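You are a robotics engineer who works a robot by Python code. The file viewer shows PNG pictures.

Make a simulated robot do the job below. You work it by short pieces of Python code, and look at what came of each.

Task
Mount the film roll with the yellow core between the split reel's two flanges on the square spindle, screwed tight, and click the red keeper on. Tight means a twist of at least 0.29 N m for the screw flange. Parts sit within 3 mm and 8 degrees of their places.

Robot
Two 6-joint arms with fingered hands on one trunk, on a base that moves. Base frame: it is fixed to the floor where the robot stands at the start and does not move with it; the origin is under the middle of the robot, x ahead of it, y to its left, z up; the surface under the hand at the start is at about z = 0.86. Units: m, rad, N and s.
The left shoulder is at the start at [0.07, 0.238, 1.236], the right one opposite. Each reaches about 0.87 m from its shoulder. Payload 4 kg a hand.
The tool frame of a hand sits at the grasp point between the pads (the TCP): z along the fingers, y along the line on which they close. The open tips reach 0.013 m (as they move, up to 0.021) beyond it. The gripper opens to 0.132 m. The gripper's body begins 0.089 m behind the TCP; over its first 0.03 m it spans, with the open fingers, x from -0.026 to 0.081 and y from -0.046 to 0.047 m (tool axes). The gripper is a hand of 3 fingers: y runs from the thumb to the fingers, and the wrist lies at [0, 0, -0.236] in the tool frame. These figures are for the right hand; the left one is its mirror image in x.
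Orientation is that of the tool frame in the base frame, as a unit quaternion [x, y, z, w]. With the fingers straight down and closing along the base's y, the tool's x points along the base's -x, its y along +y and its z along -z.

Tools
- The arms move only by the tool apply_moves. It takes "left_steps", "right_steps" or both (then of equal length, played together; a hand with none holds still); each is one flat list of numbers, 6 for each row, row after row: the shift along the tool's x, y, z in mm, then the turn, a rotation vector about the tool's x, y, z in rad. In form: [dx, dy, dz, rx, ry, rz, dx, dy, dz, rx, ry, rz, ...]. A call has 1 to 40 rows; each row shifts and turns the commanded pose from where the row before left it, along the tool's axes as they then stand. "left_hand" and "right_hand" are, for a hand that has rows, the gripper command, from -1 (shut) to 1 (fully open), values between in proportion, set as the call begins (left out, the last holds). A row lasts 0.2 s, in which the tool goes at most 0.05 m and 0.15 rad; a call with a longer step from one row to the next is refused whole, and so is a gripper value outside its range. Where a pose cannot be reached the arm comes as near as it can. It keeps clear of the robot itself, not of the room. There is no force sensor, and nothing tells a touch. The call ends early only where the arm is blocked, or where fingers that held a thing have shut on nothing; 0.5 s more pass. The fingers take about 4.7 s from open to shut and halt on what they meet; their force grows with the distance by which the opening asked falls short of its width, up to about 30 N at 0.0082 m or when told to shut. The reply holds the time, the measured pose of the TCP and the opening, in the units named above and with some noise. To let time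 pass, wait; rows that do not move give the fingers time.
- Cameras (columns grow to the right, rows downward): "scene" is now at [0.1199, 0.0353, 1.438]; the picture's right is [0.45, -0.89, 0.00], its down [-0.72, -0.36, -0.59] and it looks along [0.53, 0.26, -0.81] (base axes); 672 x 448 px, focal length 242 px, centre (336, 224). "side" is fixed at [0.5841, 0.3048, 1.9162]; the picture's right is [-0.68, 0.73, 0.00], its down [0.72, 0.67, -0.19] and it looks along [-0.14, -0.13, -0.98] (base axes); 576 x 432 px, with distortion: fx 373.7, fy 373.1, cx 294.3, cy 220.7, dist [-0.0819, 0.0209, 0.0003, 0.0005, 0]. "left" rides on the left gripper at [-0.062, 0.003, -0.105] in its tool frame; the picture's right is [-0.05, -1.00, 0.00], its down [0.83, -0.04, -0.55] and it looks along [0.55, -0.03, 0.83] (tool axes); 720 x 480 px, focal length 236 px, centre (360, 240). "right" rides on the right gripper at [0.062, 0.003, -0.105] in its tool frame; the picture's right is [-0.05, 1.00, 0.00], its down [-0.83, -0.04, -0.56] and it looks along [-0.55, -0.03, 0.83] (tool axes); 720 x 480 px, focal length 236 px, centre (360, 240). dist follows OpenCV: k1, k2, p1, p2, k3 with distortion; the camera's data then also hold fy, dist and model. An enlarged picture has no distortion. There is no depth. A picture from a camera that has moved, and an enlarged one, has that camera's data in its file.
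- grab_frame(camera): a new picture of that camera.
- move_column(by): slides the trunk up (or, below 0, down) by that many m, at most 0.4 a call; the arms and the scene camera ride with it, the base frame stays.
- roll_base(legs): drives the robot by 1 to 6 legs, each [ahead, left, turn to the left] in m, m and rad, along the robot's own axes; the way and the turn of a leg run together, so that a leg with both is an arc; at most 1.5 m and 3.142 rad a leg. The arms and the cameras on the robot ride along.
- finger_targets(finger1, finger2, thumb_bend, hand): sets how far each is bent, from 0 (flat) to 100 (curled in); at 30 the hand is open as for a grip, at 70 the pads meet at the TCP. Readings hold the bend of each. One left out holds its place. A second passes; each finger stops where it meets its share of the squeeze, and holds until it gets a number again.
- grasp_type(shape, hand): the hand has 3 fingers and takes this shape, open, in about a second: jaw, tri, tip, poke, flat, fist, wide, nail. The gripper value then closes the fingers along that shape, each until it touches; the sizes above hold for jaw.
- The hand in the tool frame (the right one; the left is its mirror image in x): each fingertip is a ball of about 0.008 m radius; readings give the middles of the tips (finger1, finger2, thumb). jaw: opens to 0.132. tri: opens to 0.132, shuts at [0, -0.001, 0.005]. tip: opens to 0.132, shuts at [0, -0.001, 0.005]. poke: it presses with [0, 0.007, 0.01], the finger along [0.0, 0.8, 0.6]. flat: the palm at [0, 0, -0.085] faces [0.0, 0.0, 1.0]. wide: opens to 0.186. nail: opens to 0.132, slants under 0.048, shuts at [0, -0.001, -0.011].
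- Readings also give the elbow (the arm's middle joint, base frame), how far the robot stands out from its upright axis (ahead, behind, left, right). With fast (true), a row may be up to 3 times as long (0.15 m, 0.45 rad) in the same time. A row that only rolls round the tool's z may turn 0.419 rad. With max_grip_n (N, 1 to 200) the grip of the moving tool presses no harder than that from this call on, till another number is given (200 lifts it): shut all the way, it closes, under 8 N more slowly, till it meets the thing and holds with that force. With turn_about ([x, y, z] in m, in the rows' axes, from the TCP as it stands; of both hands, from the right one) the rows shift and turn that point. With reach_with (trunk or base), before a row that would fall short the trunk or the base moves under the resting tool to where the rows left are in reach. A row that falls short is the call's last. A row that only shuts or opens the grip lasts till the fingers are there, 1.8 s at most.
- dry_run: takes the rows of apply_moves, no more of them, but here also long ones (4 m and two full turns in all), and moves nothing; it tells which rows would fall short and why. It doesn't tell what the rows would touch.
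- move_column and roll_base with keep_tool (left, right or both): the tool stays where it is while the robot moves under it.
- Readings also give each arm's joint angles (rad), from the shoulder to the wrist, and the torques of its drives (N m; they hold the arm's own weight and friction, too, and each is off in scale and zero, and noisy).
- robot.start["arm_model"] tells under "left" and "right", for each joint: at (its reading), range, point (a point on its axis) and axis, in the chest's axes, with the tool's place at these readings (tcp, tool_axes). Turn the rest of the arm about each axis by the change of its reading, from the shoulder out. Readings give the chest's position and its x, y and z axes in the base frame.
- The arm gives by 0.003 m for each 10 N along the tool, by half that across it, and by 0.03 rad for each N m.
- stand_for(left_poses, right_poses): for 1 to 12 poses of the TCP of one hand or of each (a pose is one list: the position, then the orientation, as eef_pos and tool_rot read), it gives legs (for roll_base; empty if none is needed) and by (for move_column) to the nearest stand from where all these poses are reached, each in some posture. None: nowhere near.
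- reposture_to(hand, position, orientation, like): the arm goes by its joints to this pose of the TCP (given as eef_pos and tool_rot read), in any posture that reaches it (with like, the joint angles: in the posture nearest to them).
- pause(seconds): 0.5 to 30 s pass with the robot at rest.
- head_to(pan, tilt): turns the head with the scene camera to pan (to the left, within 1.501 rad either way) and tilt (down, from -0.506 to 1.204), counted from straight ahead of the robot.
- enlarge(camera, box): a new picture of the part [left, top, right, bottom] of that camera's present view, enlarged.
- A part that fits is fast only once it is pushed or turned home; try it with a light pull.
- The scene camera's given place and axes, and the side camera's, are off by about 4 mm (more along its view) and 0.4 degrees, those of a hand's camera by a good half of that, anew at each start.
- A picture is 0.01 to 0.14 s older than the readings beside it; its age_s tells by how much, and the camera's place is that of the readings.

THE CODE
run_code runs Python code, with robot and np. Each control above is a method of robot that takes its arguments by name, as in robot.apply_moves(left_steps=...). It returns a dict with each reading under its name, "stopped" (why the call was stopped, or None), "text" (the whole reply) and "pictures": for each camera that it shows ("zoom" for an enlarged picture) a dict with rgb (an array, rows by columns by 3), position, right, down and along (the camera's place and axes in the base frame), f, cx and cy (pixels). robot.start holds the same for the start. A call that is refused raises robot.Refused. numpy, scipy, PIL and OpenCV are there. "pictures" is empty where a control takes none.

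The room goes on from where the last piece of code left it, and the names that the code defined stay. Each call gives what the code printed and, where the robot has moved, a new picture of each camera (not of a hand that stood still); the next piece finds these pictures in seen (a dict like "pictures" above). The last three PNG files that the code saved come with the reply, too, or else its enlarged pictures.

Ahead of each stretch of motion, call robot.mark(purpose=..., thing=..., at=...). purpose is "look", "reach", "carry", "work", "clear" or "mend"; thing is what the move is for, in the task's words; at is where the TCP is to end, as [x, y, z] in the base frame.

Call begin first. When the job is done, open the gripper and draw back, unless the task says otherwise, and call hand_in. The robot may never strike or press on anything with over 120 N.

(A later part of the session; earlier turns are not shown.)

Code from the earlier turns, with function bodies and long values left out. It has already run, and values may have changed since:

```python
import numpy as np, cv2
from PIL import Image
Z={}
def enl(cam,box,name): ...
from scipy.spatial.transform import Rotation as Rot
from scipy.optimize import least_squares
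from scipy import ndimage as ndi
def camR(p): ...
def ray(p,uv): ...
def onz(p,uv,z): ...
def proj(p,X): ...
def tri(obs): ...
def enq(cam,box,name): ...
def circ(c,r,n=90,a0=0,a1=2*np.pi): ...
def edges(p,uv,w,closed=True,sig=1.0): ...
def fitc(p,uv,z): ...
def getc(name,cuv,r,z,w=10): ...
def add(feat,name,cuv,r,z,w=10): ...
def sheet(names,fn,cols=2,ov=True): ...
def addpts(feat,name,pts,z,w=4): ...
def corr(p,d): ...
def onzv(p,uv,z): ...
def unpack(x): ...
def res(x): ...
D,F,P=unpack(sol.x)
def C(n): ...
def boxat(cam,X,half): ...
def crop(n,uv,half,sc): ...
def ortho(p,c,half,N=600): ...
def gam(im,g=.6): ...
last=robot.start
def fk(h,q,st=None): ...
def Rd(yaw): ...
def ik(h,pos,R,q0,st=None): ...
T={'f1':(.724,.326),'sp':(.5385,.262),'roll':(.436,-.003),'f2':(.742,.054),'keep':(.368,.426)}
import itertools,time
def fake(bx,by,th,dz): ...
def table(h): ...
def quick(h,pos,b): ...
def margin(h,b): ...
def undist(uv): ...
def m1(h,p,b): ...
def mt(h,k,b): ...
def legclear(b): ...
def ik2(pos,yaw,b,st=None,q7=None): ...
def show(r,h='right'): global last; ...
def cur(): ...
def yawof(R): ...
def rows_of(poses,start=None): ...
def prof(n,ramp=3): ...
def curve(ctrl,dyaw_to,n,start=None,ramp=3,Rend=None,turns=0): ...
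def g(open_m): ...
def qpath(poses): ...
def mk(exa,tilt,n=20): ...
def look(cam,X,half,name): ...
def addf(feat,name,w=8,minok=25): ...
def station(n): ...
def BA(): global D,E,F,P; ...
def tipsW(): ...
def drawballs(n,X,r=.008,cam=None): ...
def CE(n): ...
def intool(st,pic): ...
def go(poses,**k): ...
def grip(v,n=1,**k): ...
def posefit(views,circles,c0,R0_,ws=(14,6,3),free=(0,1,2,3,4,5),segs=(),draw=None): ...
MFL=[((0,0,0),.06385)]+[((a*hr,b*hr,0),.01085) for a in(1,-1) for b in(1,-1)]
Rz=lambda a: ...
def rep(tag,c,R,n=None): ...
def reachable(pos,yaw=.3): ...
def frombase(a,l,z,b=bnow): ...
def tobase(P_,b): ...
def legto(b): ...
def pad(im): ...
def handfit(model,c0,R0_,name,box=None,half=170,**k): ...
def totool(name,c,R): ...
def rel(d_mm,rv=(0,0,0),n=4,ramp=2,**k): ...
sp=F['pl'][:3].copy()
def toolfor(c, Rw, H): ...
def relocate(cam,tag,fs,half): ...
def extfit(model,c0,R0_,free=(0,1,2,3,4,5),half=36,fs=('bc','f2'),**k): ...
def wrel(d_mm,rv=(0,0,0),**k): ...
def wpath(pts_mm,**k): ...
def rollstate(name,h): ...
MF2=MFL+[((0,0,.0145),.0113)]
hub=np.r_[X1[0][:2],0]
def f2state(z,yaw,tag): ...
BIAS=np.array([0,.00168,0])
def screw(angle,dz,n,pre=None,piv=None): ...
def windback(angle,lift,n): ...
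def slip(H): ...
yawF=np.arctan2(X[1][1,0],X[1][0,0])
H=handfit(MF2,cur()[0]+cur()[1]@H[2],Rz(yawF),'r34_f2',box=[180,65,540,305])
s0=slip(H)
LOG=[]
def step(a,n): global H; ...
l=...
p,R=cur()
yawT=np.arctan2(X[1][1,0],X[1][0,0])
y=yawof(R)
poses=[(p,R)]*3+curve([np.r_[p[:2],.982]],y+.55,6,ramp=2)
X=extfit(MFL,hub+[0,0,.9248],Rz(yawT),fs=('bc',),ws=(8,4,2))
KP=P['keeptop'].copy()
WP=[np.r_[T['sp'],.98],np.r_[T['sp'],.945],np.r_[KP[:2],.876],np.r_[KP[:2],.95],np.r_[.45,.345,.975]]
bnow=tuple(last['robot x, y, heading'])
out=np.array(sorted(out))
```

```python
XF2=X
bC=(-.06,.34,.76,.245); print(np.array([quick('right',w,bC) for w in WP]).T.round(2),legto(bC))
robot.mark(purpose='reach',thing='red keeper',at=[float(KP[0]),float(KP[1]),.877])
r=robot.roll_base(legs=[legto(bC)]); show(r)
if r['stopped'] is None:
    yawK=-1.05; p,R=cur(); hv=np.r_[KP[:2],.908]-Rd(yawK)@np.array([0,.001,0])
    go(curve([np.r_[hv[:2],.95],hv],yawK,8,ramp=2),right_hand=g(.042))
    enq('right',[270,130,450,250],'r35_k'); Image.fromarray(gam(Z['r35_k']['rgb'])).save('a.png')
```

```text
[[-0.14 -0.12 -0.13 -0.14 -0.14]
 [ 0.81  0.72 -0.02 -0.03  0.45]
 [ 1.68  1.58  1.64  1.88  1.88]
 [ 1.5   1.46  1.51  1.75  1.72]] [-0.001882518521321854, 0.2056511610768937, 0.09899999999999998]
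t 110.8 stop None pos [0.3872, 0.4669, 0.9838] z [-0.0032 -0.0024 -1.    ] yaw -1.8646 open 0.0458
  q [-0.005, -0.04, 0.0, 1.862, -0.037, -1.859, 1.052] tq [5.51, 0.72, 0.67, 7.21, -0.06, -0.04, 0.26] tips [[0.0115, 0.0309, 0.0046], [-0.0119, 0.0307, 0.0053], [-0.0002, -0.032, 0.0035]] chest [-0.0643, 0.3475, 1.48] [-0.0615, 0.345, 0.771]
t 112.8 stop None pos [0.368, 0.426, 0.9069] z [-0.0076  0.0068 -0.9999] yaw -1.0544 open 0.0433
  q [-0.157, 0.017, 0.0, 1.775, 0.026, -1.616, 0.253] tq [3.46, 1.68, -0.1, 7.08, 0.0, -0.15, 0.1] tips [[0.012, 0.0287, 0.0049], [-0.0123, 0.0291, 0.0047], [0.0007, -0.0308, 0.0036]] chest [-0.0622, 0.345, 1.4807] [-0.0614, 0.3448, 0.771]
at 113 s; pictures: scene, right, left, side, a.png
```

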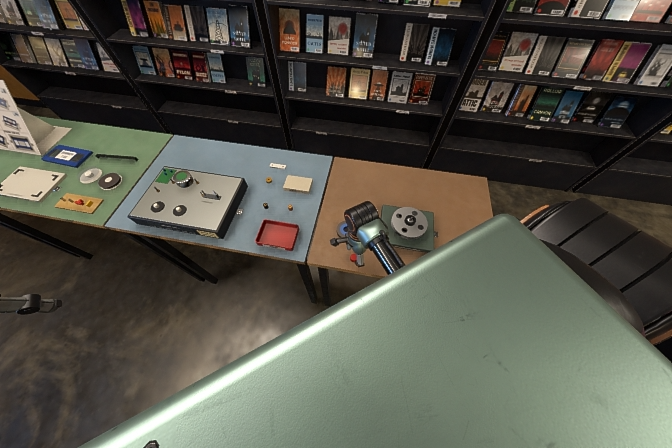

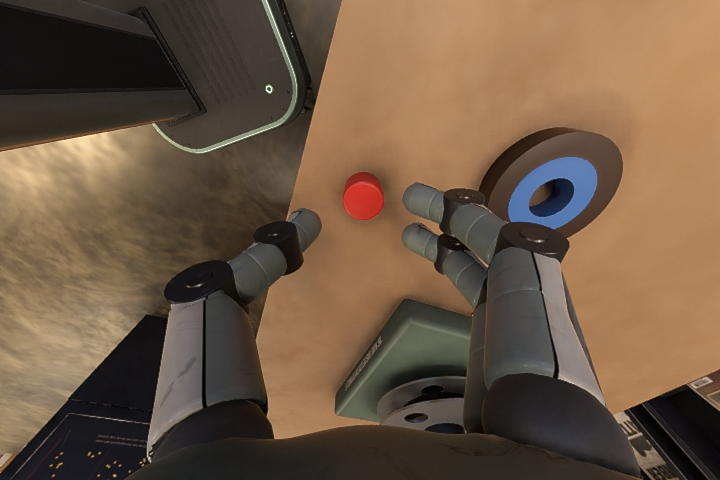

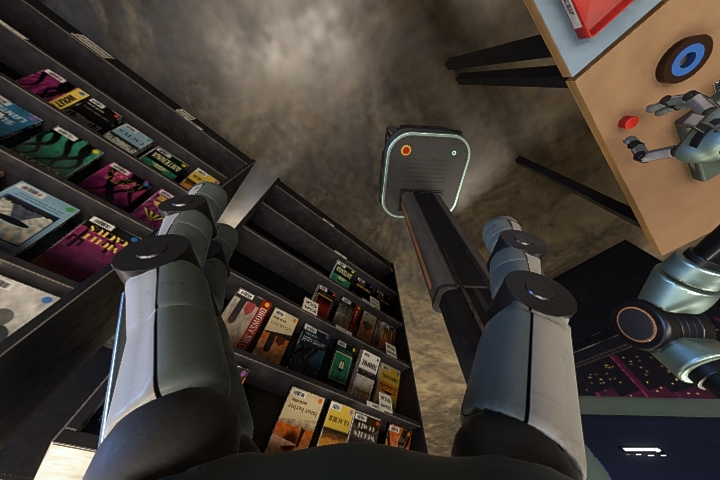

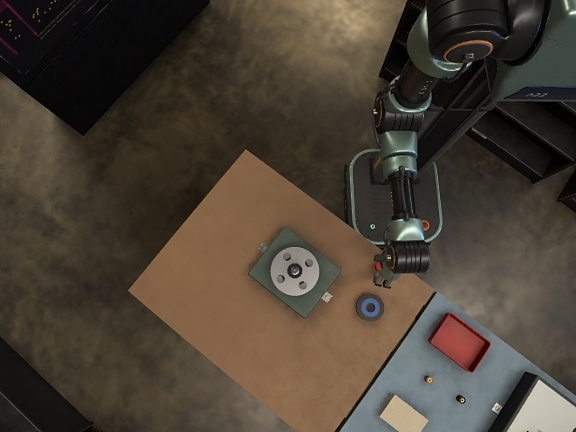

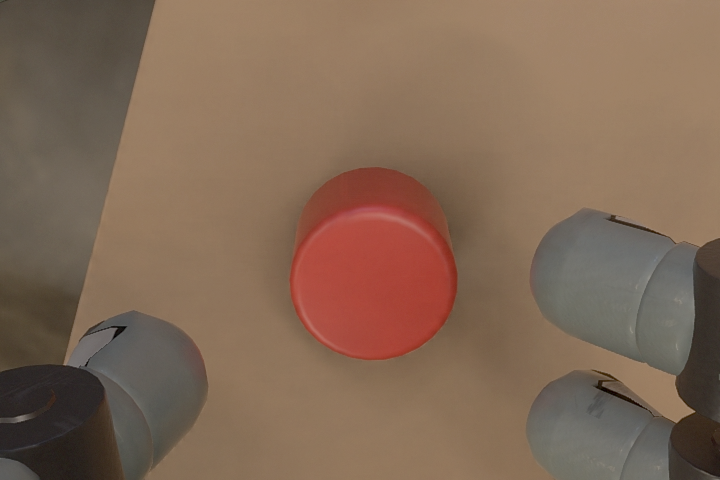

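```python
from scipy.spatial import ConvexHull
def redcontour(p):
    im=ndi.gaussian_filter(p['rgb'].astype(float),(.8,.8,0)); m=((im[...,0]>2.15*im[...,1])&(im[...,0]>22)).astype(np.uint8)
    m=cv2.morphologyEx(m,cv2.MORPH_OPEN,np.ones((3,3),np.uint8)); m=cv2.morphologyEx(m,cv2.MORPH_CLOSE,np.ones((5,5),np.uint8))
    cs,_=cv2.findContours(m,cv2.RETR_EXTERNAL,cv2.CHAIN_APPROX_NONE); c=max(cs,key=cv2.contourArea)[:,0].astype(float)+.5
    c=ndi.gaussian_filter1d(c,3,axis=0,mode='wrap')[::3]; e=edges(p,c,3)
    return e
def khull(p,c,R,prm):
    r,h,f=prm; cs=[((0,0,0),r)]+[((0,0,h-f+f*np.sin(a)),r-f+f*np.cos(a)) for a in np.linspace(0,np.pi/2,4)]
    uv=proj(p,c+np.vstack([circ(a,b,72) for a,b in cs])@R.T); return uv,ConvexHull(uv)
def kres(p,e,c,R,prm):
    uv,Hh=khull(p,c,R,prm); return (e@Hh.equations[:,:2].T+Hh.equations[:,2]).max(1)
relocate('right','r35',['bc'],80)
enq('right',[318,165,408,225],'r35_k')
V=[CE(n) for n in('s_keep','d_keep','l_keep')]; Es=[redcontour(p) for p in V]
s=least_squares(lambda x:np.concatenate([kres(p,e,x[:3],np.eye(3),x[3:]) for p,e in zip(V,Es)]),np.r_[KP[:2],.8631,.013,.018,.0015],loss='cauchy',f_scale=1,x_scale=1e-3,diff_step=None)
print(s.x*1000,np.median(abs(s.fun))); KPRM=s.x[3:]; K0=s.x[:3]
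def kfit(views,c0,R0_,free=(0,1,2),draw=None):
    Es=[redcontour(p) for p in views]; free=list(free)
    def un(x): d=np.zeros(6); d[free]=x; return c0+d[:3],R0_@Rot.from_rotvec(d[3:]).as_matrix()
    f=lambda x:np.concatenate([kres(p,e,*un(x),KPRM) for p,e in zip(views,Es)]); x=np.zeros(len(free))
    for fs in(8,2,.7): x=least_squares(f,x,loss='cauchy',f_scale=fs,x_scale=1e-3).x
    c,R=un(x); rr=f(x)
    if draw:
        ims=[]
        for p,e in zip(views,Es):
            im=gam(p['rgb']).copy(); uv,Hh=khull(p,c,R,KPRM)
            for u in uv[Hh.vertices]: cv2.circle(im,(int(u[0]),int(u[1])),1,(0,255,0),-1)
            ims.append(pad(im))
        Image.fromarray(np.hstack(ims)).save(draw)
    return c,R,(int((abs(rr)<1).sum()),len(rr))
c,R,n=kfit([CE('r35_k')],K0,np.eye(3)); rep('k(relocated)',c,R,n)
c,R,n=kfit([C('r35_k')],K0,np.eye(3),draw='a.png'); rep('k',c,R,n); HK=(c,R)+totool('r35_k',c,R); print(HK[2]*1000,HK[3][:,2])
c,R,n=kfit([C('r35_k')],K0,np.eye(3),free=(0,1,2,3,4)); rep('k5',c,R,n)
```

```text
r35 ['bc'] [-0.0018 -0.0003 -0.0003 -0.0001 -0.0008 -0.    ]
[367.3555 426.1997 863.1227  12.8979  18.5786   1.0479] 0.1960459410969264
k(relocated) [0.3679 0.4263 0.8625] axis [0. 0. 1.] yaw deg 0.0 (327, 331)
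k [0.3699 0.4268 0.8624] axis [0. 0. 1.] yaw deg 0.0 (327, 331)
[ 0.3585  2.8123 44.6017] [ 0.0104 -0.0042 -0.9999]
k5 [0.3699 0.4268 0.8624] axis [-0.0022  0.0016  1.    ] yaw deg 0.0 (325, 331)
at 113 s; pictures: a.png
```

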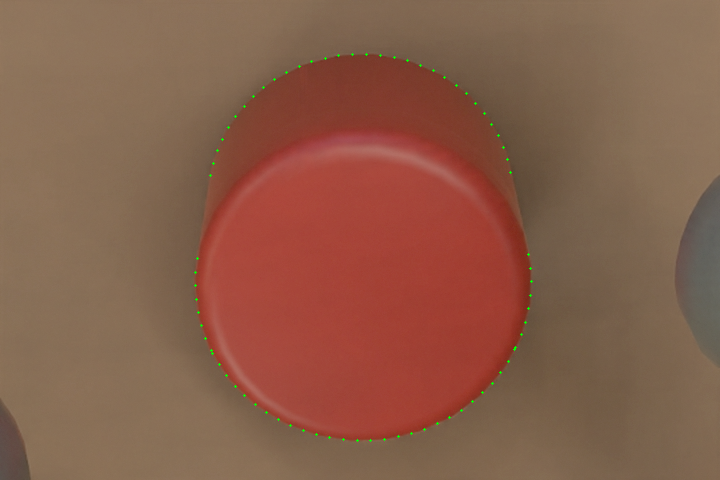

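```python
def khand(name,guess_t,free=(0,1,2,3,4),Rg=None):
    p,R=cur(); c0=p+R@guess_t; look('right',c0+[0,0,.009],48,name)
    c,R_,n=kfit([C(name)],c0,np.eye(3),free=free,draw='a.png'); rep(name,c,R_,n); HK=(c,R_)+totool(name,c,R_); print('   in tool',HK[2]*1000,HK[3][:,2]); return HK
want=np.array([-.0001,.0035,.0145]); rv=np.cross([0,0,1],-HK[3][:,2])
rel((HK[2]-want)*1000,rv*.8,n=4)
HK=khand('r36_k',want)
if abs(HK[2]-want)[0]<.001 and abs(HK[2]-want)[2]<.002:
    grip(-1); HK=khand('r37_k',HK[2])
```

```text
t 114.0 stop None pos [0.3679, 0.4249, 0.8777] z [ 0.0035 -0.002  -1.    ] yaw -1.0544 open 0.0433
  q [-0.152, 0.005, 0.0, 1.672, 0.002, -1.518, 0.251] tq [3.95, 0.39, -0.29, 7.32, -0.08, 0.03, 0.15] tips [[0.012, 0.0287, 0.0049], [-0.0123, 0.0291, 0.0047], [0.0007, -0.0308, 0.0036]] chest [-0.0622, 0.3448, 1.4807] [-0.0614, 0.3448, 0.771]
r36_k [0.3699 0.4264 0.8629] axis [-0.0064  0.0073  1.    ] yaw deg 0.0 (335, 338)
   in tool [ 0.8221  3.3065 14.0751] [ 0.0072 -0.0005 -1.    ]
t 115.8 stop None pos [0.3679, 0.425, 0.8779] z [ 0.0045 -0.0003 -1.    ] yaw -1.0544 open 0.0201
  q [-0.152, 0.005, 0.0, 1.674, 0.002, -1.518, 0.251] tq [2.9, 0.4, 0.88, 6.87, -0.2, -0.05, 0.15] tips [[0.0123, 0.0158, 0.0043], [-0.0121, 0.0136, 0.0053], [-0.0005, -0.0172, 0.0027]] chest [-0.0622, 0.3449, 1.4807] [-0.0614, 0.3448, 0.771]
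r37_k [0.3701 0.427  0.8646] axis [-0.0335  0.0089  0.9994] yaw deg 0.01 (277, 392)
   in tool [ 1.0499  3.6046 12.5912] [ 0.0222 -0.0224 -0.9995]
at 116 s; pictures: scene, right, side, a.png
```

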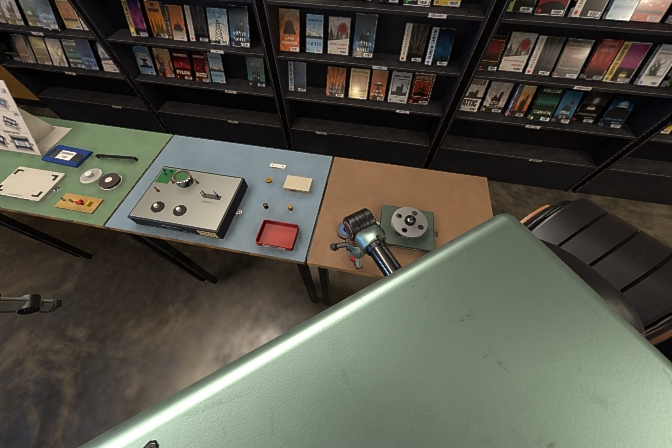

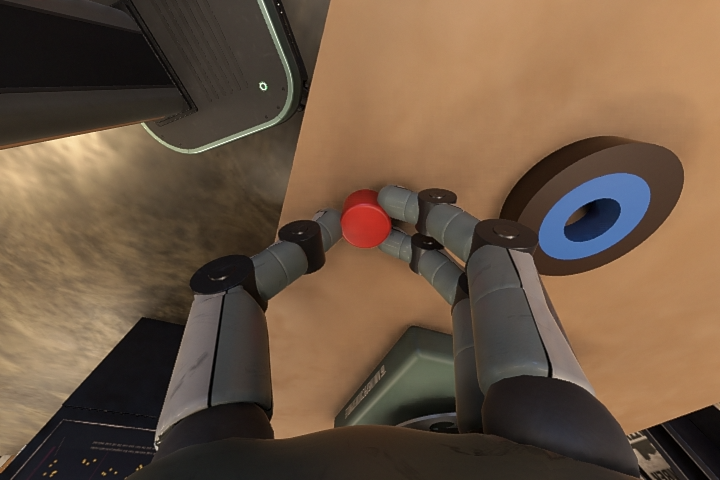

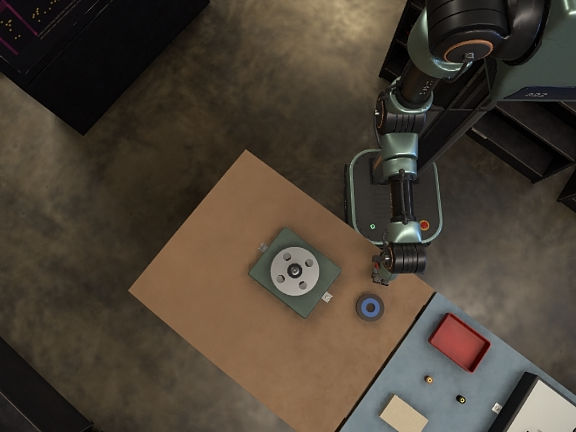

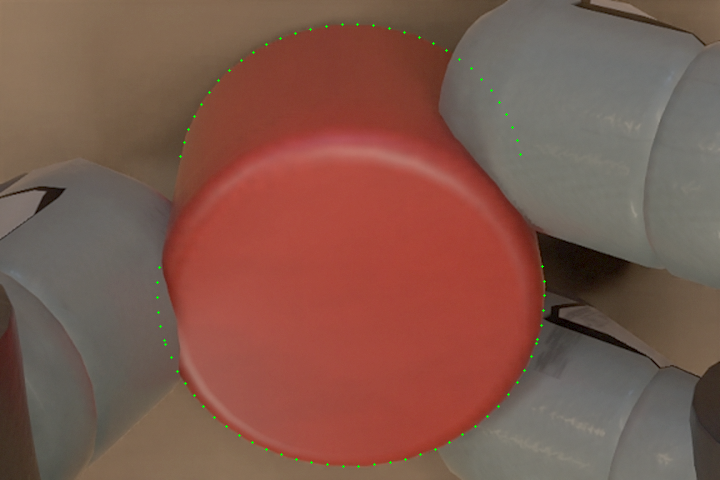

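```python
p,R=cur(); rv=np.cross(-HK[3][:,2],[0,0,1]); Rt=Rd(yawK)@Rot.from_rotvec(rv*.8).as_matrix(); print(Rt@HK[3][:,2])
pt=np.r_[sp[:2]-[0,.0007],P['sptop'][2]+.0045]-Rt@(HK[2]-BIAS)
poses=[(p+[0,0,.003],R),(p+[0,0,.010],R)]
poses+=curve([p+[0,0,.06],np.r_[(p*.6+pt*.4)[:2],.982],np.r_[pt[:2],.985],pt],0,14,start=poses[-1],Rend=Rt,ramp=3)
robot.mark(purpose='carry',thing='red keeper',at=pt.tolist())
go(poses)
def kstate(i):
    global HK
    HK=khand('r%d_k'%i,HK[2]); enq('right',[180,45,540,285],'r%d_w'%i)
    c,R_,n=posefit([C('r%d_w'%i)],MFL,XF2[0],XF2[1],draw='b.png'); rep('flange',c,R_,n)
    d=XF2[1]@R_.T@(HK[0]-c)*1000; print('keeper bottom from flange top centre (mm)',d,'axis',XF2[1]@R_.T@HK[1][:,2])
    relocate('scene','s%d'%(i+100),['bc'],30); nm='s%d_k'%(i+100); look('scene',sp+[0,0,.035],30,nm)
    c2,R2,n=posefit([CE(nm)],MFL,XF2[0],XF2[1],free=(0,1)); cs=CE(nm); cs['position']=cs['position']-(c2-XF2[0])
    c3,R3,n3=kfit([cs],XF2[0]+d/1000,HK[1],free=(0,1),draw='c.png'); print('scene: ',(c3-XF2[0])*1000,n,n3)
    return d
d=kstate(38)
```

```text
[-0.0061  0.0016  1.    ]
t 119.9 stop None pos [0.5367, 0.2616, 0.9693] z [-0.0221  0.0058 -0.9997] yaw -1.0454 open 0.02
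  q [-0.162, 0.829, 0.0, 1.641, 0.843, -1.466, 0.293] tq [4.57, 11.21, 0.37, 4.58, -0.17, -0.07, 0.1] tips [[0.0123, 0.0158, 0.0043], [-0.0121, 0.0136, 0.0053], [-0.0005, -0.0172, 0.0027]] chest [-0.0613, 0.3434, 1.4805] [-0.0614, 0.3448, 0.771]
r38_k [0.5381 0.2631 0.9561] axis [-0.0102 -0.0066  0.9999] yaw deg -0.0 (258, 383)
   in tool [ 1.0534  3.6135 12.6314] [ 0.0158 -0.0289 -0.9995]
flange [0.5395 0.2623 0.9248] axis [-0.0028 -0.0003  1.    ] yaw deg 26.81 (245, 283)
keeper bottom from flange top centre (mm) [-1.3405  0.7396 31.3312] axis [-0.0074 -0.0077  0.9999]
s138 ['bc'] [ 0.0001  0.0001 -0.     -0.0004  0.0005  0.    ]
scene:  [-1.3078  0.8113 31.3312] (293, 309) (70, 94)
at 120 s; pictures: scene, right, side, a.png, b.png, c.png
```

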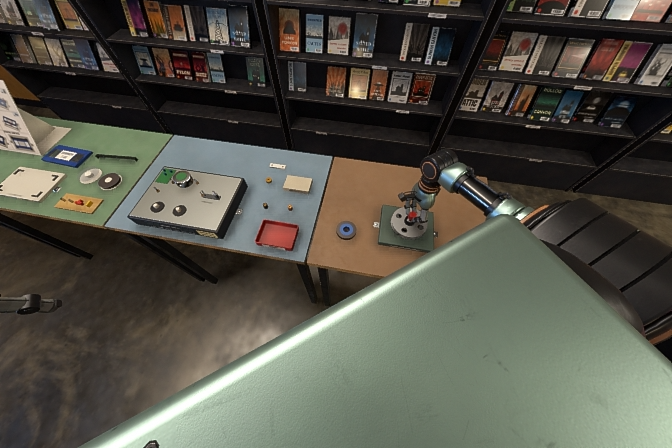

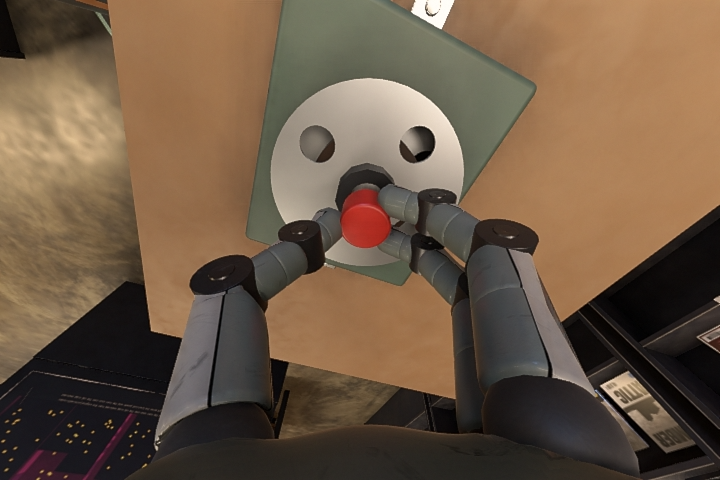

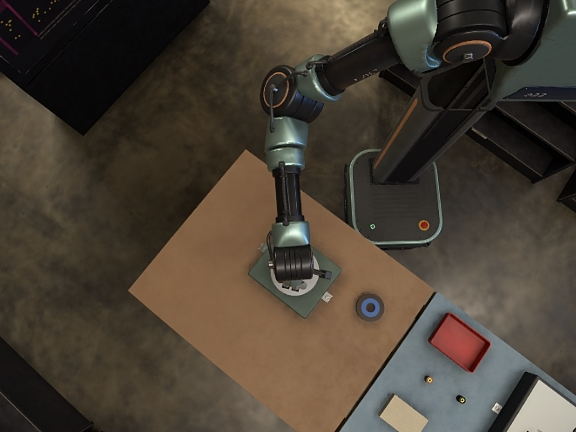

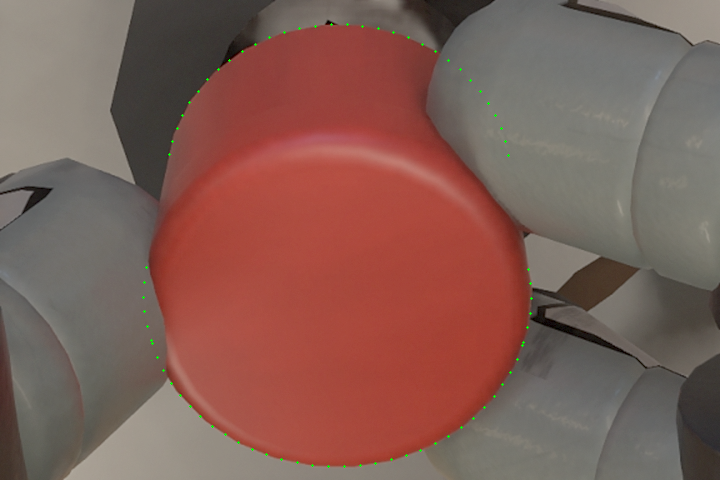

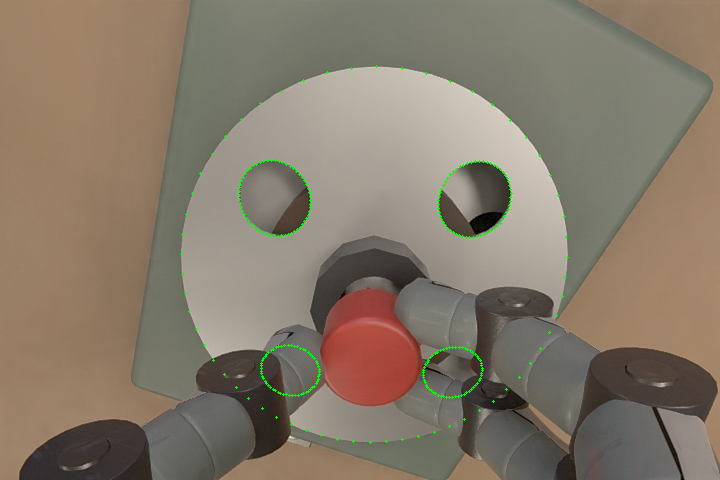

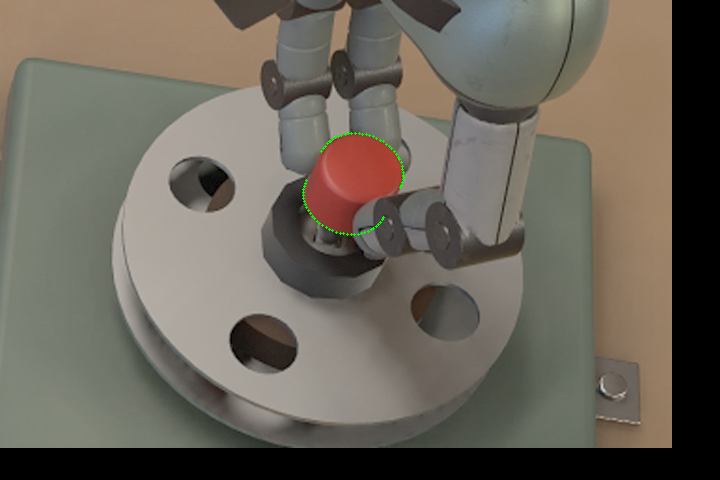

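```python
wrel([1.3,-.75,-2.3],n=2)
d=kstate(39)
if np.hypot(*d[:2])<.9:
    wrel([-d[0]*.7,-d[1]*.7,-(d[2]-22.5)],n=3)
    d=kstate(40)
```

```text
t 120.7 stop None pos [0.5381, 0.2603, 0.9665] z [-0.0221  0.0058 -0.9997] yaw -1.0454 open 0.02
  q [-0.157, 0.824, 0.0, 1.628, 0.838, -1.463, 0.283] tq [4.54, 11.19, 0.22, 4.38, -0.09, 0.02, 0.12] tips [[0.0123, 0.0158, 0.0043], [-0.0121, 0.0136, 0.0053], [-0.0005, -0.0172, 0.0027]] chest [-0.0614, 0.3434, 1.4805] [-0.0614, 0.3448, 0.771]
r39_k [0.5414 0.2626 0.954 ] axis [-0.0084 -0.0109  0.9999] yaw deg -0.0 (259, 370)
   in tool [ 1.056   3.5906 12.6461] [ 0.0131 -0.03   -0.9995]
flange [0.5415 0.2624 0.9253] axis [-0.0015 -0.0018  1.    ] yaw deg 26.93 (245, 286)
keeper bottom from flange top centre (mm) [-0.0592  0.249  28.6158] axis [-0.0069 -0.0105  0.9999]
s139 ['bc'] [ 0.0001  0.0001 -0.     -0.0005  0.0006  0.    ]
scene:  [-0.0335  0.3801 28.6158] (292, 315) (70, 93)
t 121.7 stop None pos [0.5389, 0.2592, 0.9596] z [-0.0221  0.0058 -0.9997] yaw -1.0454 open 0.02
  q [-0.155, 0.808, 0.0, 1.613, 0.826, -1.454, 0.271] tq [4.13, 11.65, 0.51, 4.46, -0.19, -0.01, 0.11] tips [[0.0123, 0.0158, 0.0043], [-0.0121, 0.0136, 0.0053], [-0.0005, -0.0172, 0.0027]] chest [-0.0613, 0.3436, 1.4805] [-0.0614, 0.3448, 0.771]
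r40_k [0.5414 0.2626 0.948 ] axis [-0.0109 -0.0108  0.9999] yaw deg -0.0 (254, 366)
   in tool [ 1.0872  3.6325 12.5158] [ 0.0152 -0.0326 -0.9994]
flange [0.5417 0.2631 0.9256] axis [ 0.0011 -0.0021  1.    ] yaw deg 26.9 (249, 283)
keeper bottom from flange top centre (mm) [-0.3595 -0.4759 22.4326] axis [-0.012  -0.0101  0.9999]
s140 ['bc'] [ 0.0001  0.0001  0.     -0.0005  0.0006  0.    ]
scene:  [-0.2835 -0.3549 22.4326] (301, 321) (67, 91)
at 122 s; pictures: scene, right, side, a.png, b.png, c.png
```

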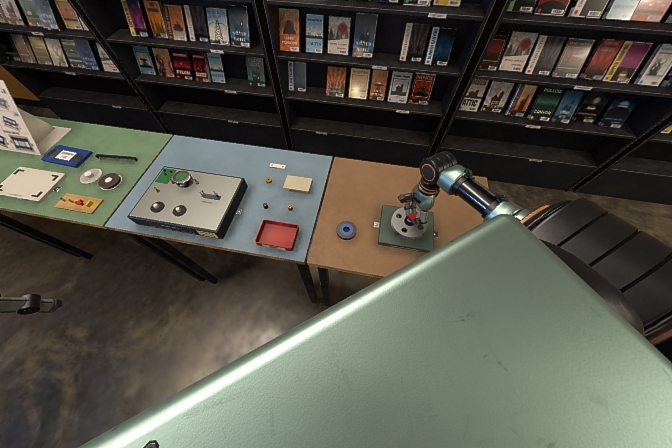

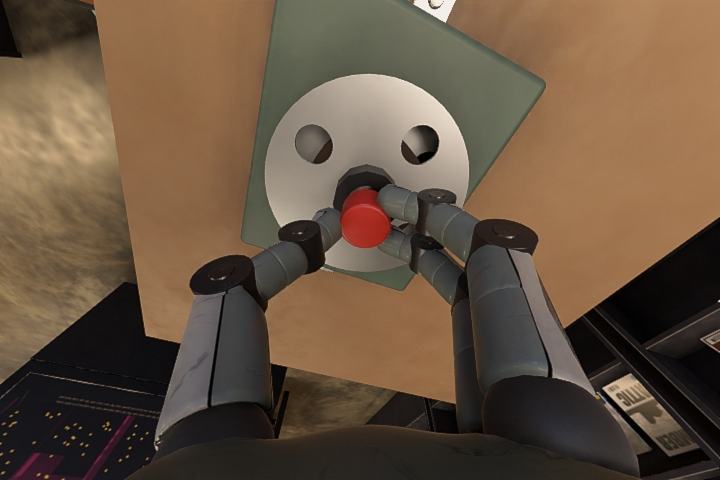

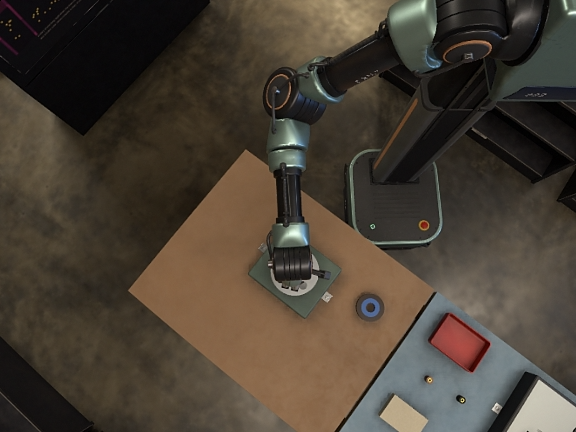

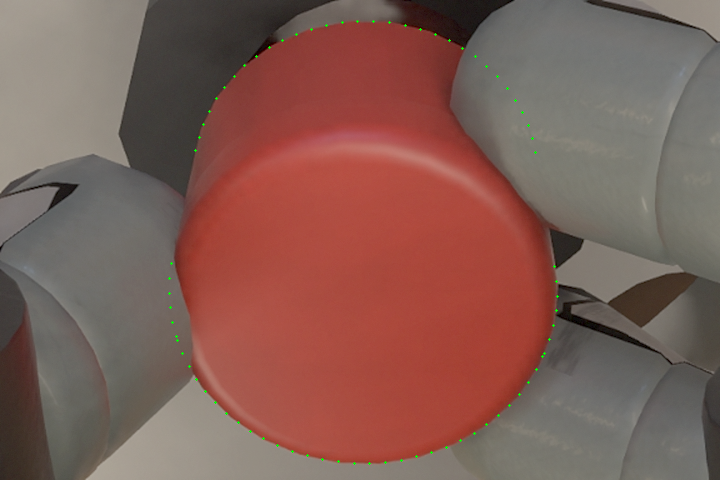

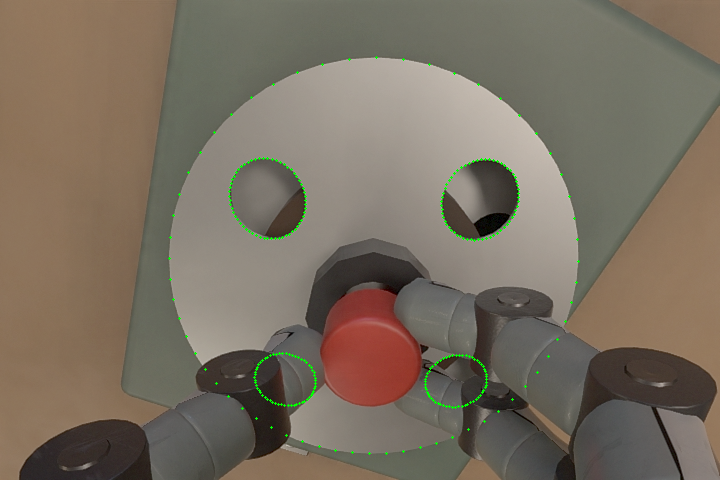

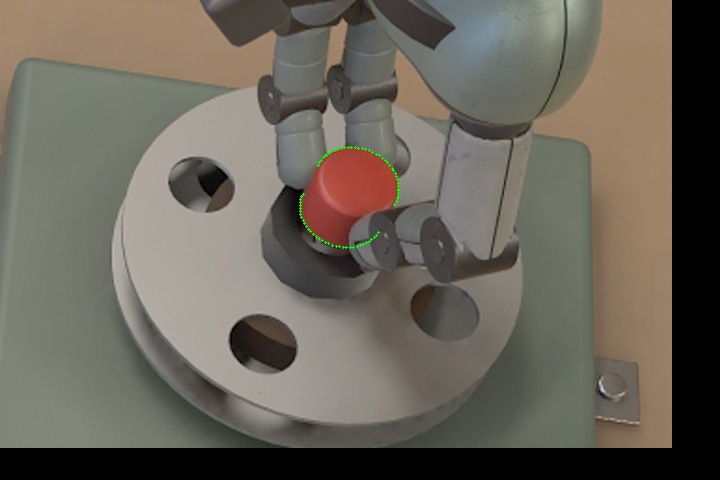

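```python
robot.mark(purpose='work',thing='red keeper',at=[.5389,.2595,.9517])
wrel([.3,.4,-12.0],n=5)
d=kstate(41)
```

```text
t 123.1 stop None pos [0.5386, 0.2607, 0.9508] z [-0.0211  0.0075 -0.9997] yaw -1.0454 open 0.0197
  q [-0.141, 0.78, 0.0, 1.58, 0.798, -1.443, 0.244] tq [3.65, 10.19, -0.5, 3.58, -0.24, 0.02, 0.2] tips [[0.0121, 0.0151, 0.0042], [-0.0121, 0.013, 0.004], [-0.0005, -0.0172, 0.0027]] chest [-0.0629, 0.3446, 1.4803] [-0.0614, 0.3448, 0.771]
r41_k [0.5413 0.2634 0.9389] axis [0.0034 0.0052 1.    ] yaw deg -0.0 (277, 369)
   in tool [ 1.1008  3.1448 11.1134] [ 0.02   -0.0076 -0.9998]
flange [0.5414 0.2635 0.9243] axis [-0.0007 -0.0019  1.    ] yaw deg 26.89 (250, 275)
keeper bottom from flange top centre (mm) [-0.0322 -0.1154 14.5922] axis [0.0041 0.0057 1.    ]
s141 ['bc'] [ 0.0001  0.0001  0.     -0.0004  0.0006  0.    ]
scene:  [ 0.0119 -0.0252 14.5922] (304, 320) (70, 91)
at 123 s; pictures: scene, right, side, a.png, b.png, c.png
```

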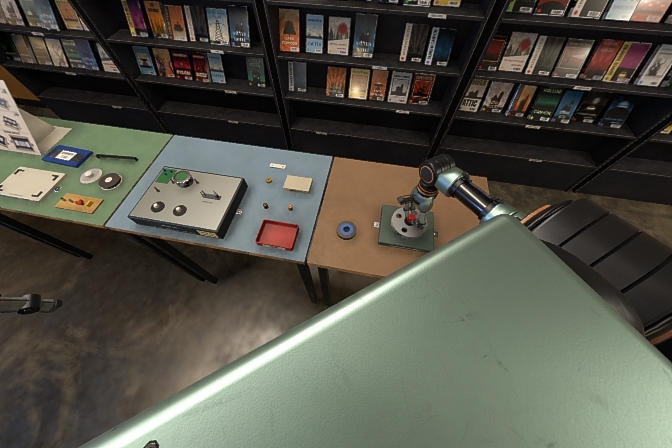

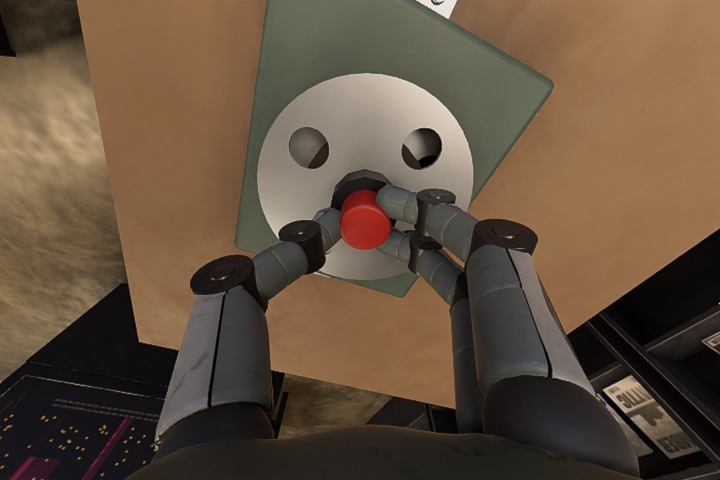

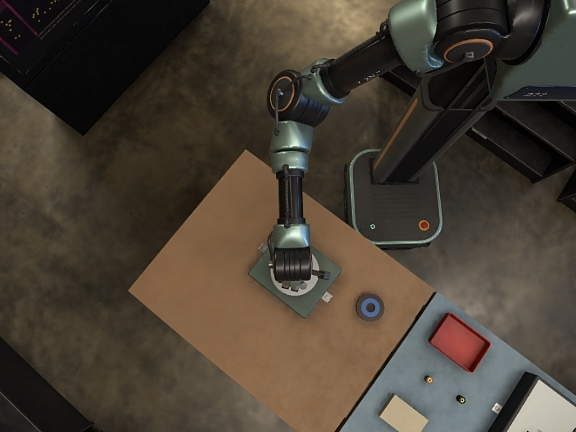

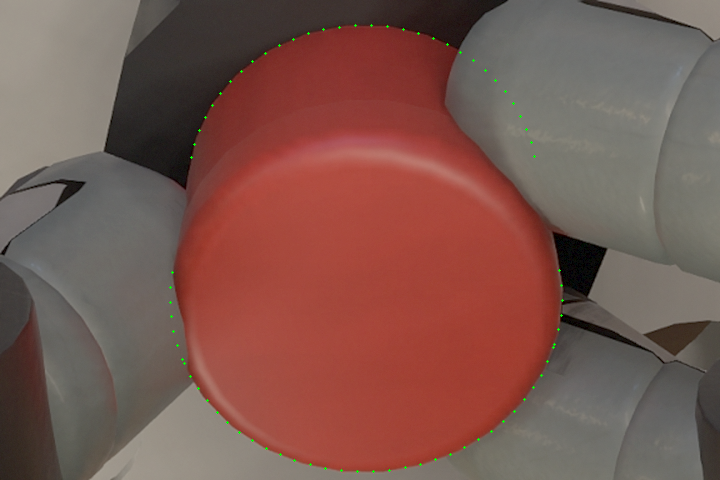

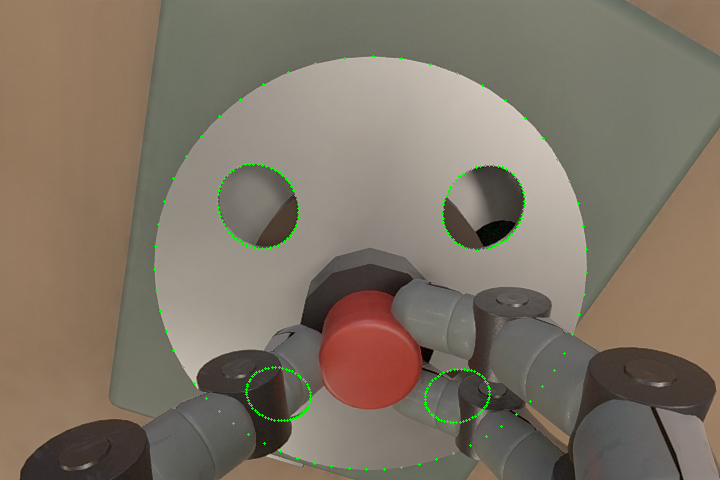

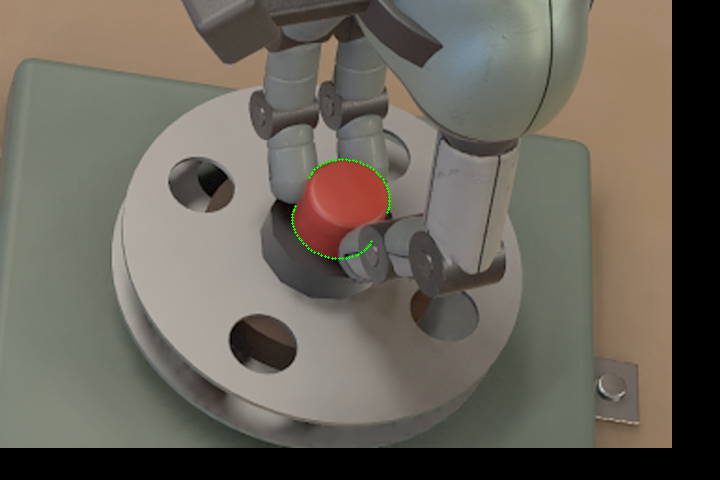

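```python
wrel([0,0,-5.4],n=3)
d=kstate(42)
```

```text
t 123.9 stop None pos [0.5393, 0.2607, 0.9492] z [-0.0149  0.0063 -0.9999] yaw -1.0472 open 0.0199
  q [-0.136, 0.771, 0.0, 1.573, 0.787, -1.442, 0.241] tq [2.15, 6.31, -0.3, 2.15, 0.15, 0.16, 0.06] tips [[0.0116, 0.0138, 0.0034], [-0.0121, 0.013, 0.004], [-0.0005, -0.0172, 0.0027]] chest [-0.0651, 0.3438, 1.4806] [-0.0614, 0.3448, 0.771]
r42_k [0.5408 0.2627 0.9403] axis [ 0.007  -0.0002  1.    ] yaw deg 0.0 (227, 327)
   in tool [ 0.9834  2.5799 10.0617] [ 0.0106 -0.0045 -0.9999]
flange [0.5408 0.2628 0.9258] axis [-0.0002 -0.0011  1.    ] yaw deg 26.97 (254, 280)
keeper bottom from flange top centre (mm) [ 0.0176 -0.1126 14.439 ] axis [ 0.0072 -0.0005  1.    ]
s142 ['bc'] [ 0.0001  0.0001 -0.     -0.0005  0.0006  0.    ]
scene:  [ 0.1111  0.0004 14.439 ] (303, 326) (68, 91)
at 124 s; pictures: scene, side, a.png, b.png, c.png
```

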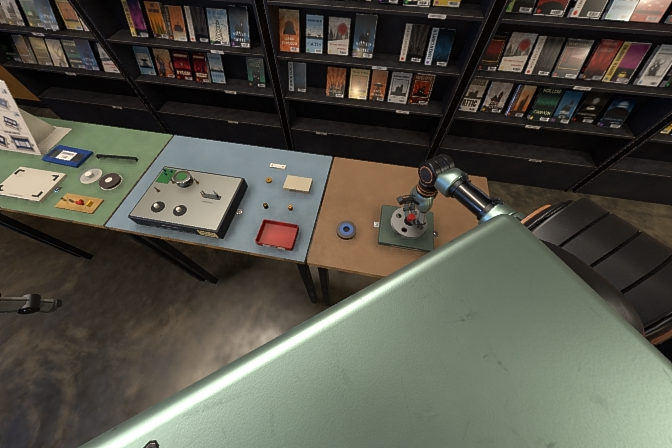

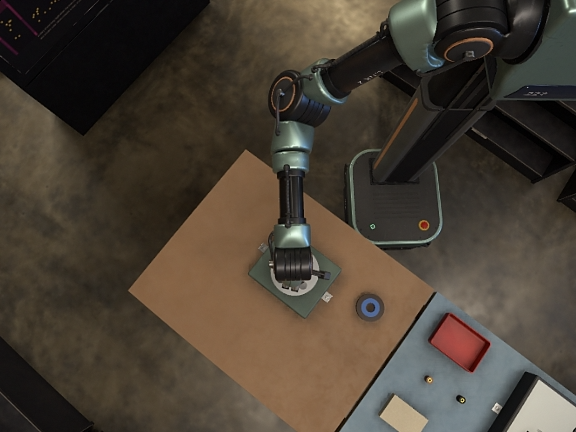

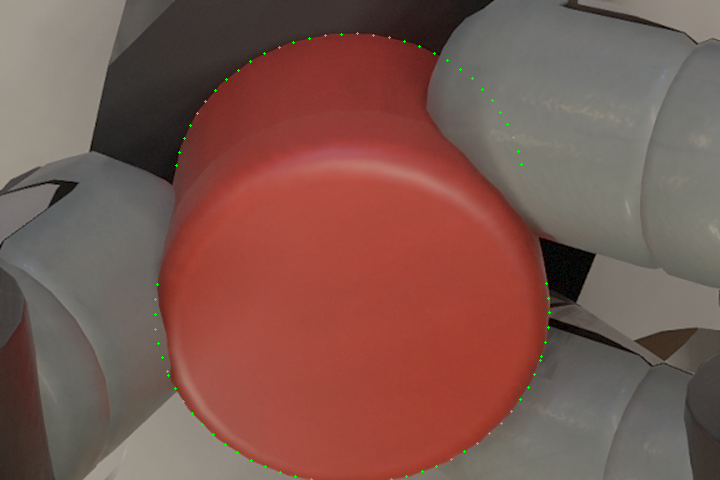

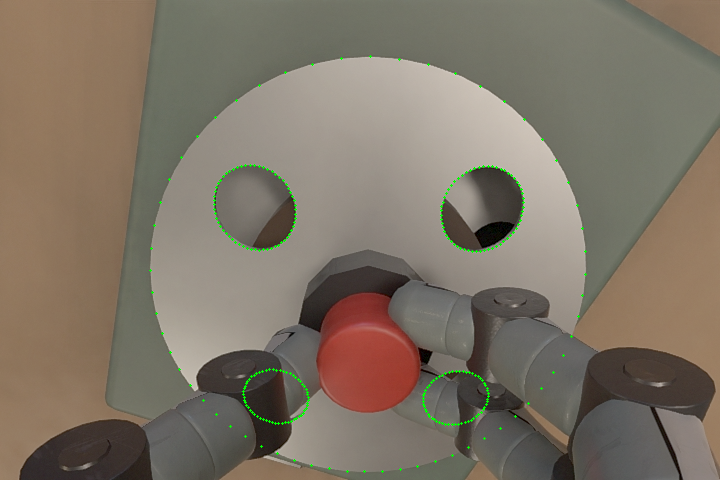

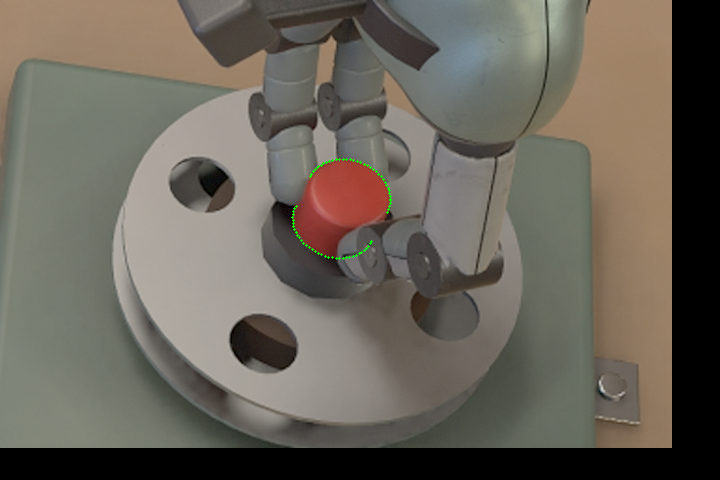

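```python
wrel([0,0,9.8],n=4)
d=kstate(43)
```

```text
t 124.9 stop None pos [0.5396, 0.2608, 0.9513] z [-0.0211  0.0075 -0.9998] yaw -1.0471 open 0.02
  q [-0.143, 0.78, 0.0, 1.587, 0.799, -1.447, 0.251] tq [5.37, 13.21, -0.21, 6.47, 0.0, 0.18, 0.21] tips [[0.012, 0.0151, 0.0041], [-0.0121, 0.013, 0.004], [-0.0005, -0.0172, 0.0027]] chest [-0.0612, 0.344, 1.4802] [-0.0614, 0.3448, 0.771]
r43_k [0.5407 0.264  0.9392] axis [0.0053 0.0081 1.    ] yaw deg -0.0 (216, 313)
   in tool [ 0.9984  2.9569 11.2743] [ 0.0224 -0.0064 -0.9997]
flange [0.5407 0.2642 0.9247] axis [-0.0009 -0.0021  1.    ] yaw deg 26.86 (250, 273)
keeper bottom from flange top centre (mm) [-0.0209 -0.1826 14.5042] axis [0.0062 0.0088 0.9999]
s143 ['bc'] [ 0.0001  0.0001 -0.     -0.0006  0.0006  0.    ]
scene:  [ 0.0855 -0.0747 14.5042] (309, 329) (68, 93)
at 125 s; pictures: scene, side, a.png, b.png, c.png
```

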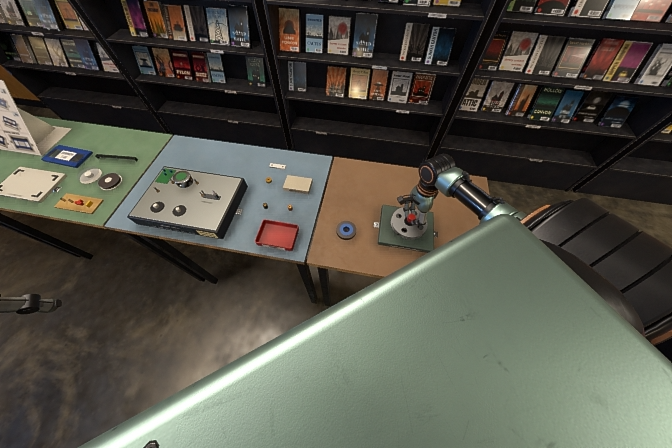

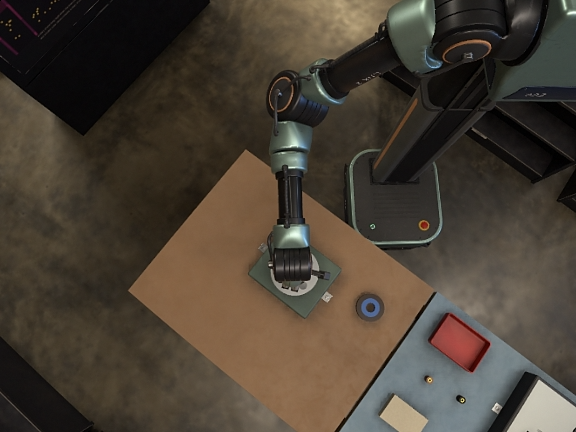

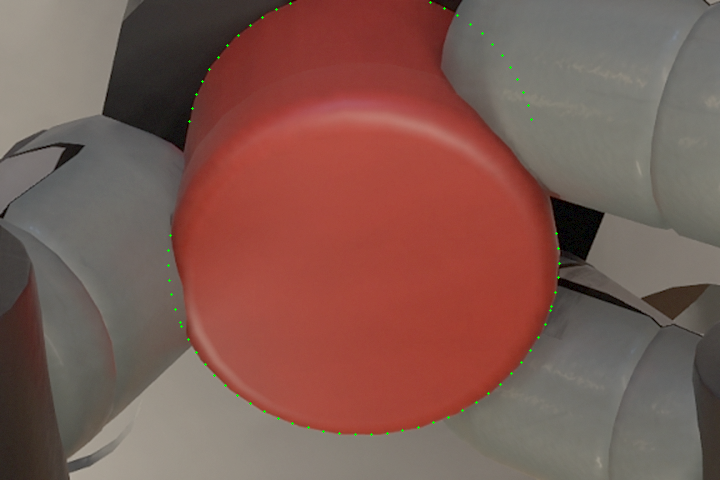

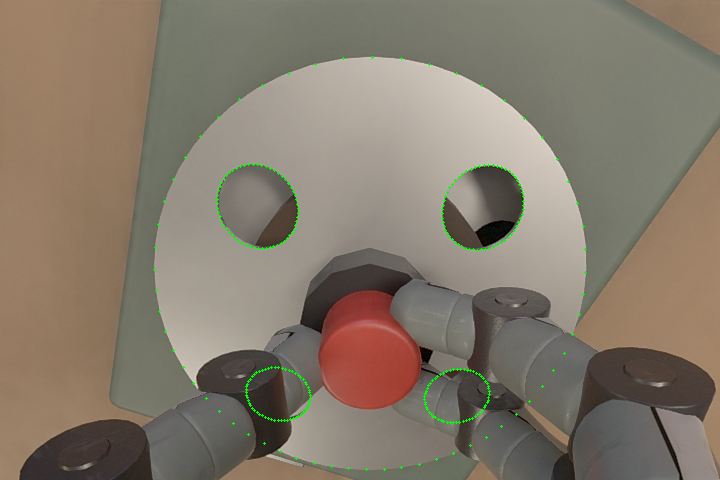

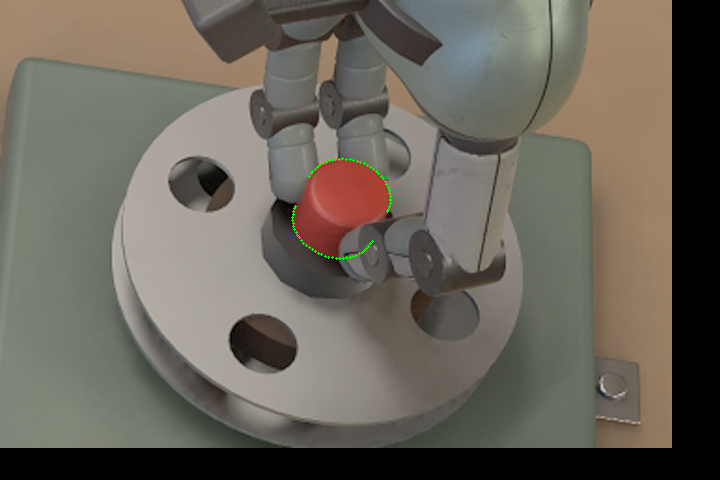

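```python
wrel([0,0,2.0],n=2)
d=kstate(44)
```

```text
t 125.8 stop None pos [0.5391, 0.2598, 0.9562] z [-0.0221  0.0058 -0.9997] yaw -1.0471 open 0.0193
  q [-0.147, 0.794, 0.0, 1.595, 0.812, -1.45, 0.258] tq [4.15, 11.88, 0.58, 4.42, -0.04, -0.14, 0.15] tips [[0.012, 0.0151, 0.0041], [-0.0123, 0.0138, 0.0054], [-0.0005, -0.0172, 0.0027]] chest [-0.063, 0.3439, 1.4821] [-0.0614, 0.3448, 0.771]
r44_k [0.5409 0.2623 0.9452] axis [0.0649 0.0015 0.9979] yaw deg -0.0 (260, 360)
   in tool [ 1.2975  2.6946 11.095 ] [-0.0157  0.0398 -0.9991]
flange [0.5413 0.2627 0.9254] axis [0.0003 0.0014 1.    ] yaw deg 26.85 (254, 281)
keeper bottom from flange top centre (mm) [-0.3985 -0.478  19.7826] axis [ 0.0646 -0.0013  0.9979]
s144 ['bc'] [ 0.0001  0.0001  0.     -0.0005  0.0007  0.    ]
scene:  [-0.2399 -0.2891 19.7826] (303, 324) (69, 92)
at 126 s; pictures: scene, right, side, a.png, b.png, c.png
```

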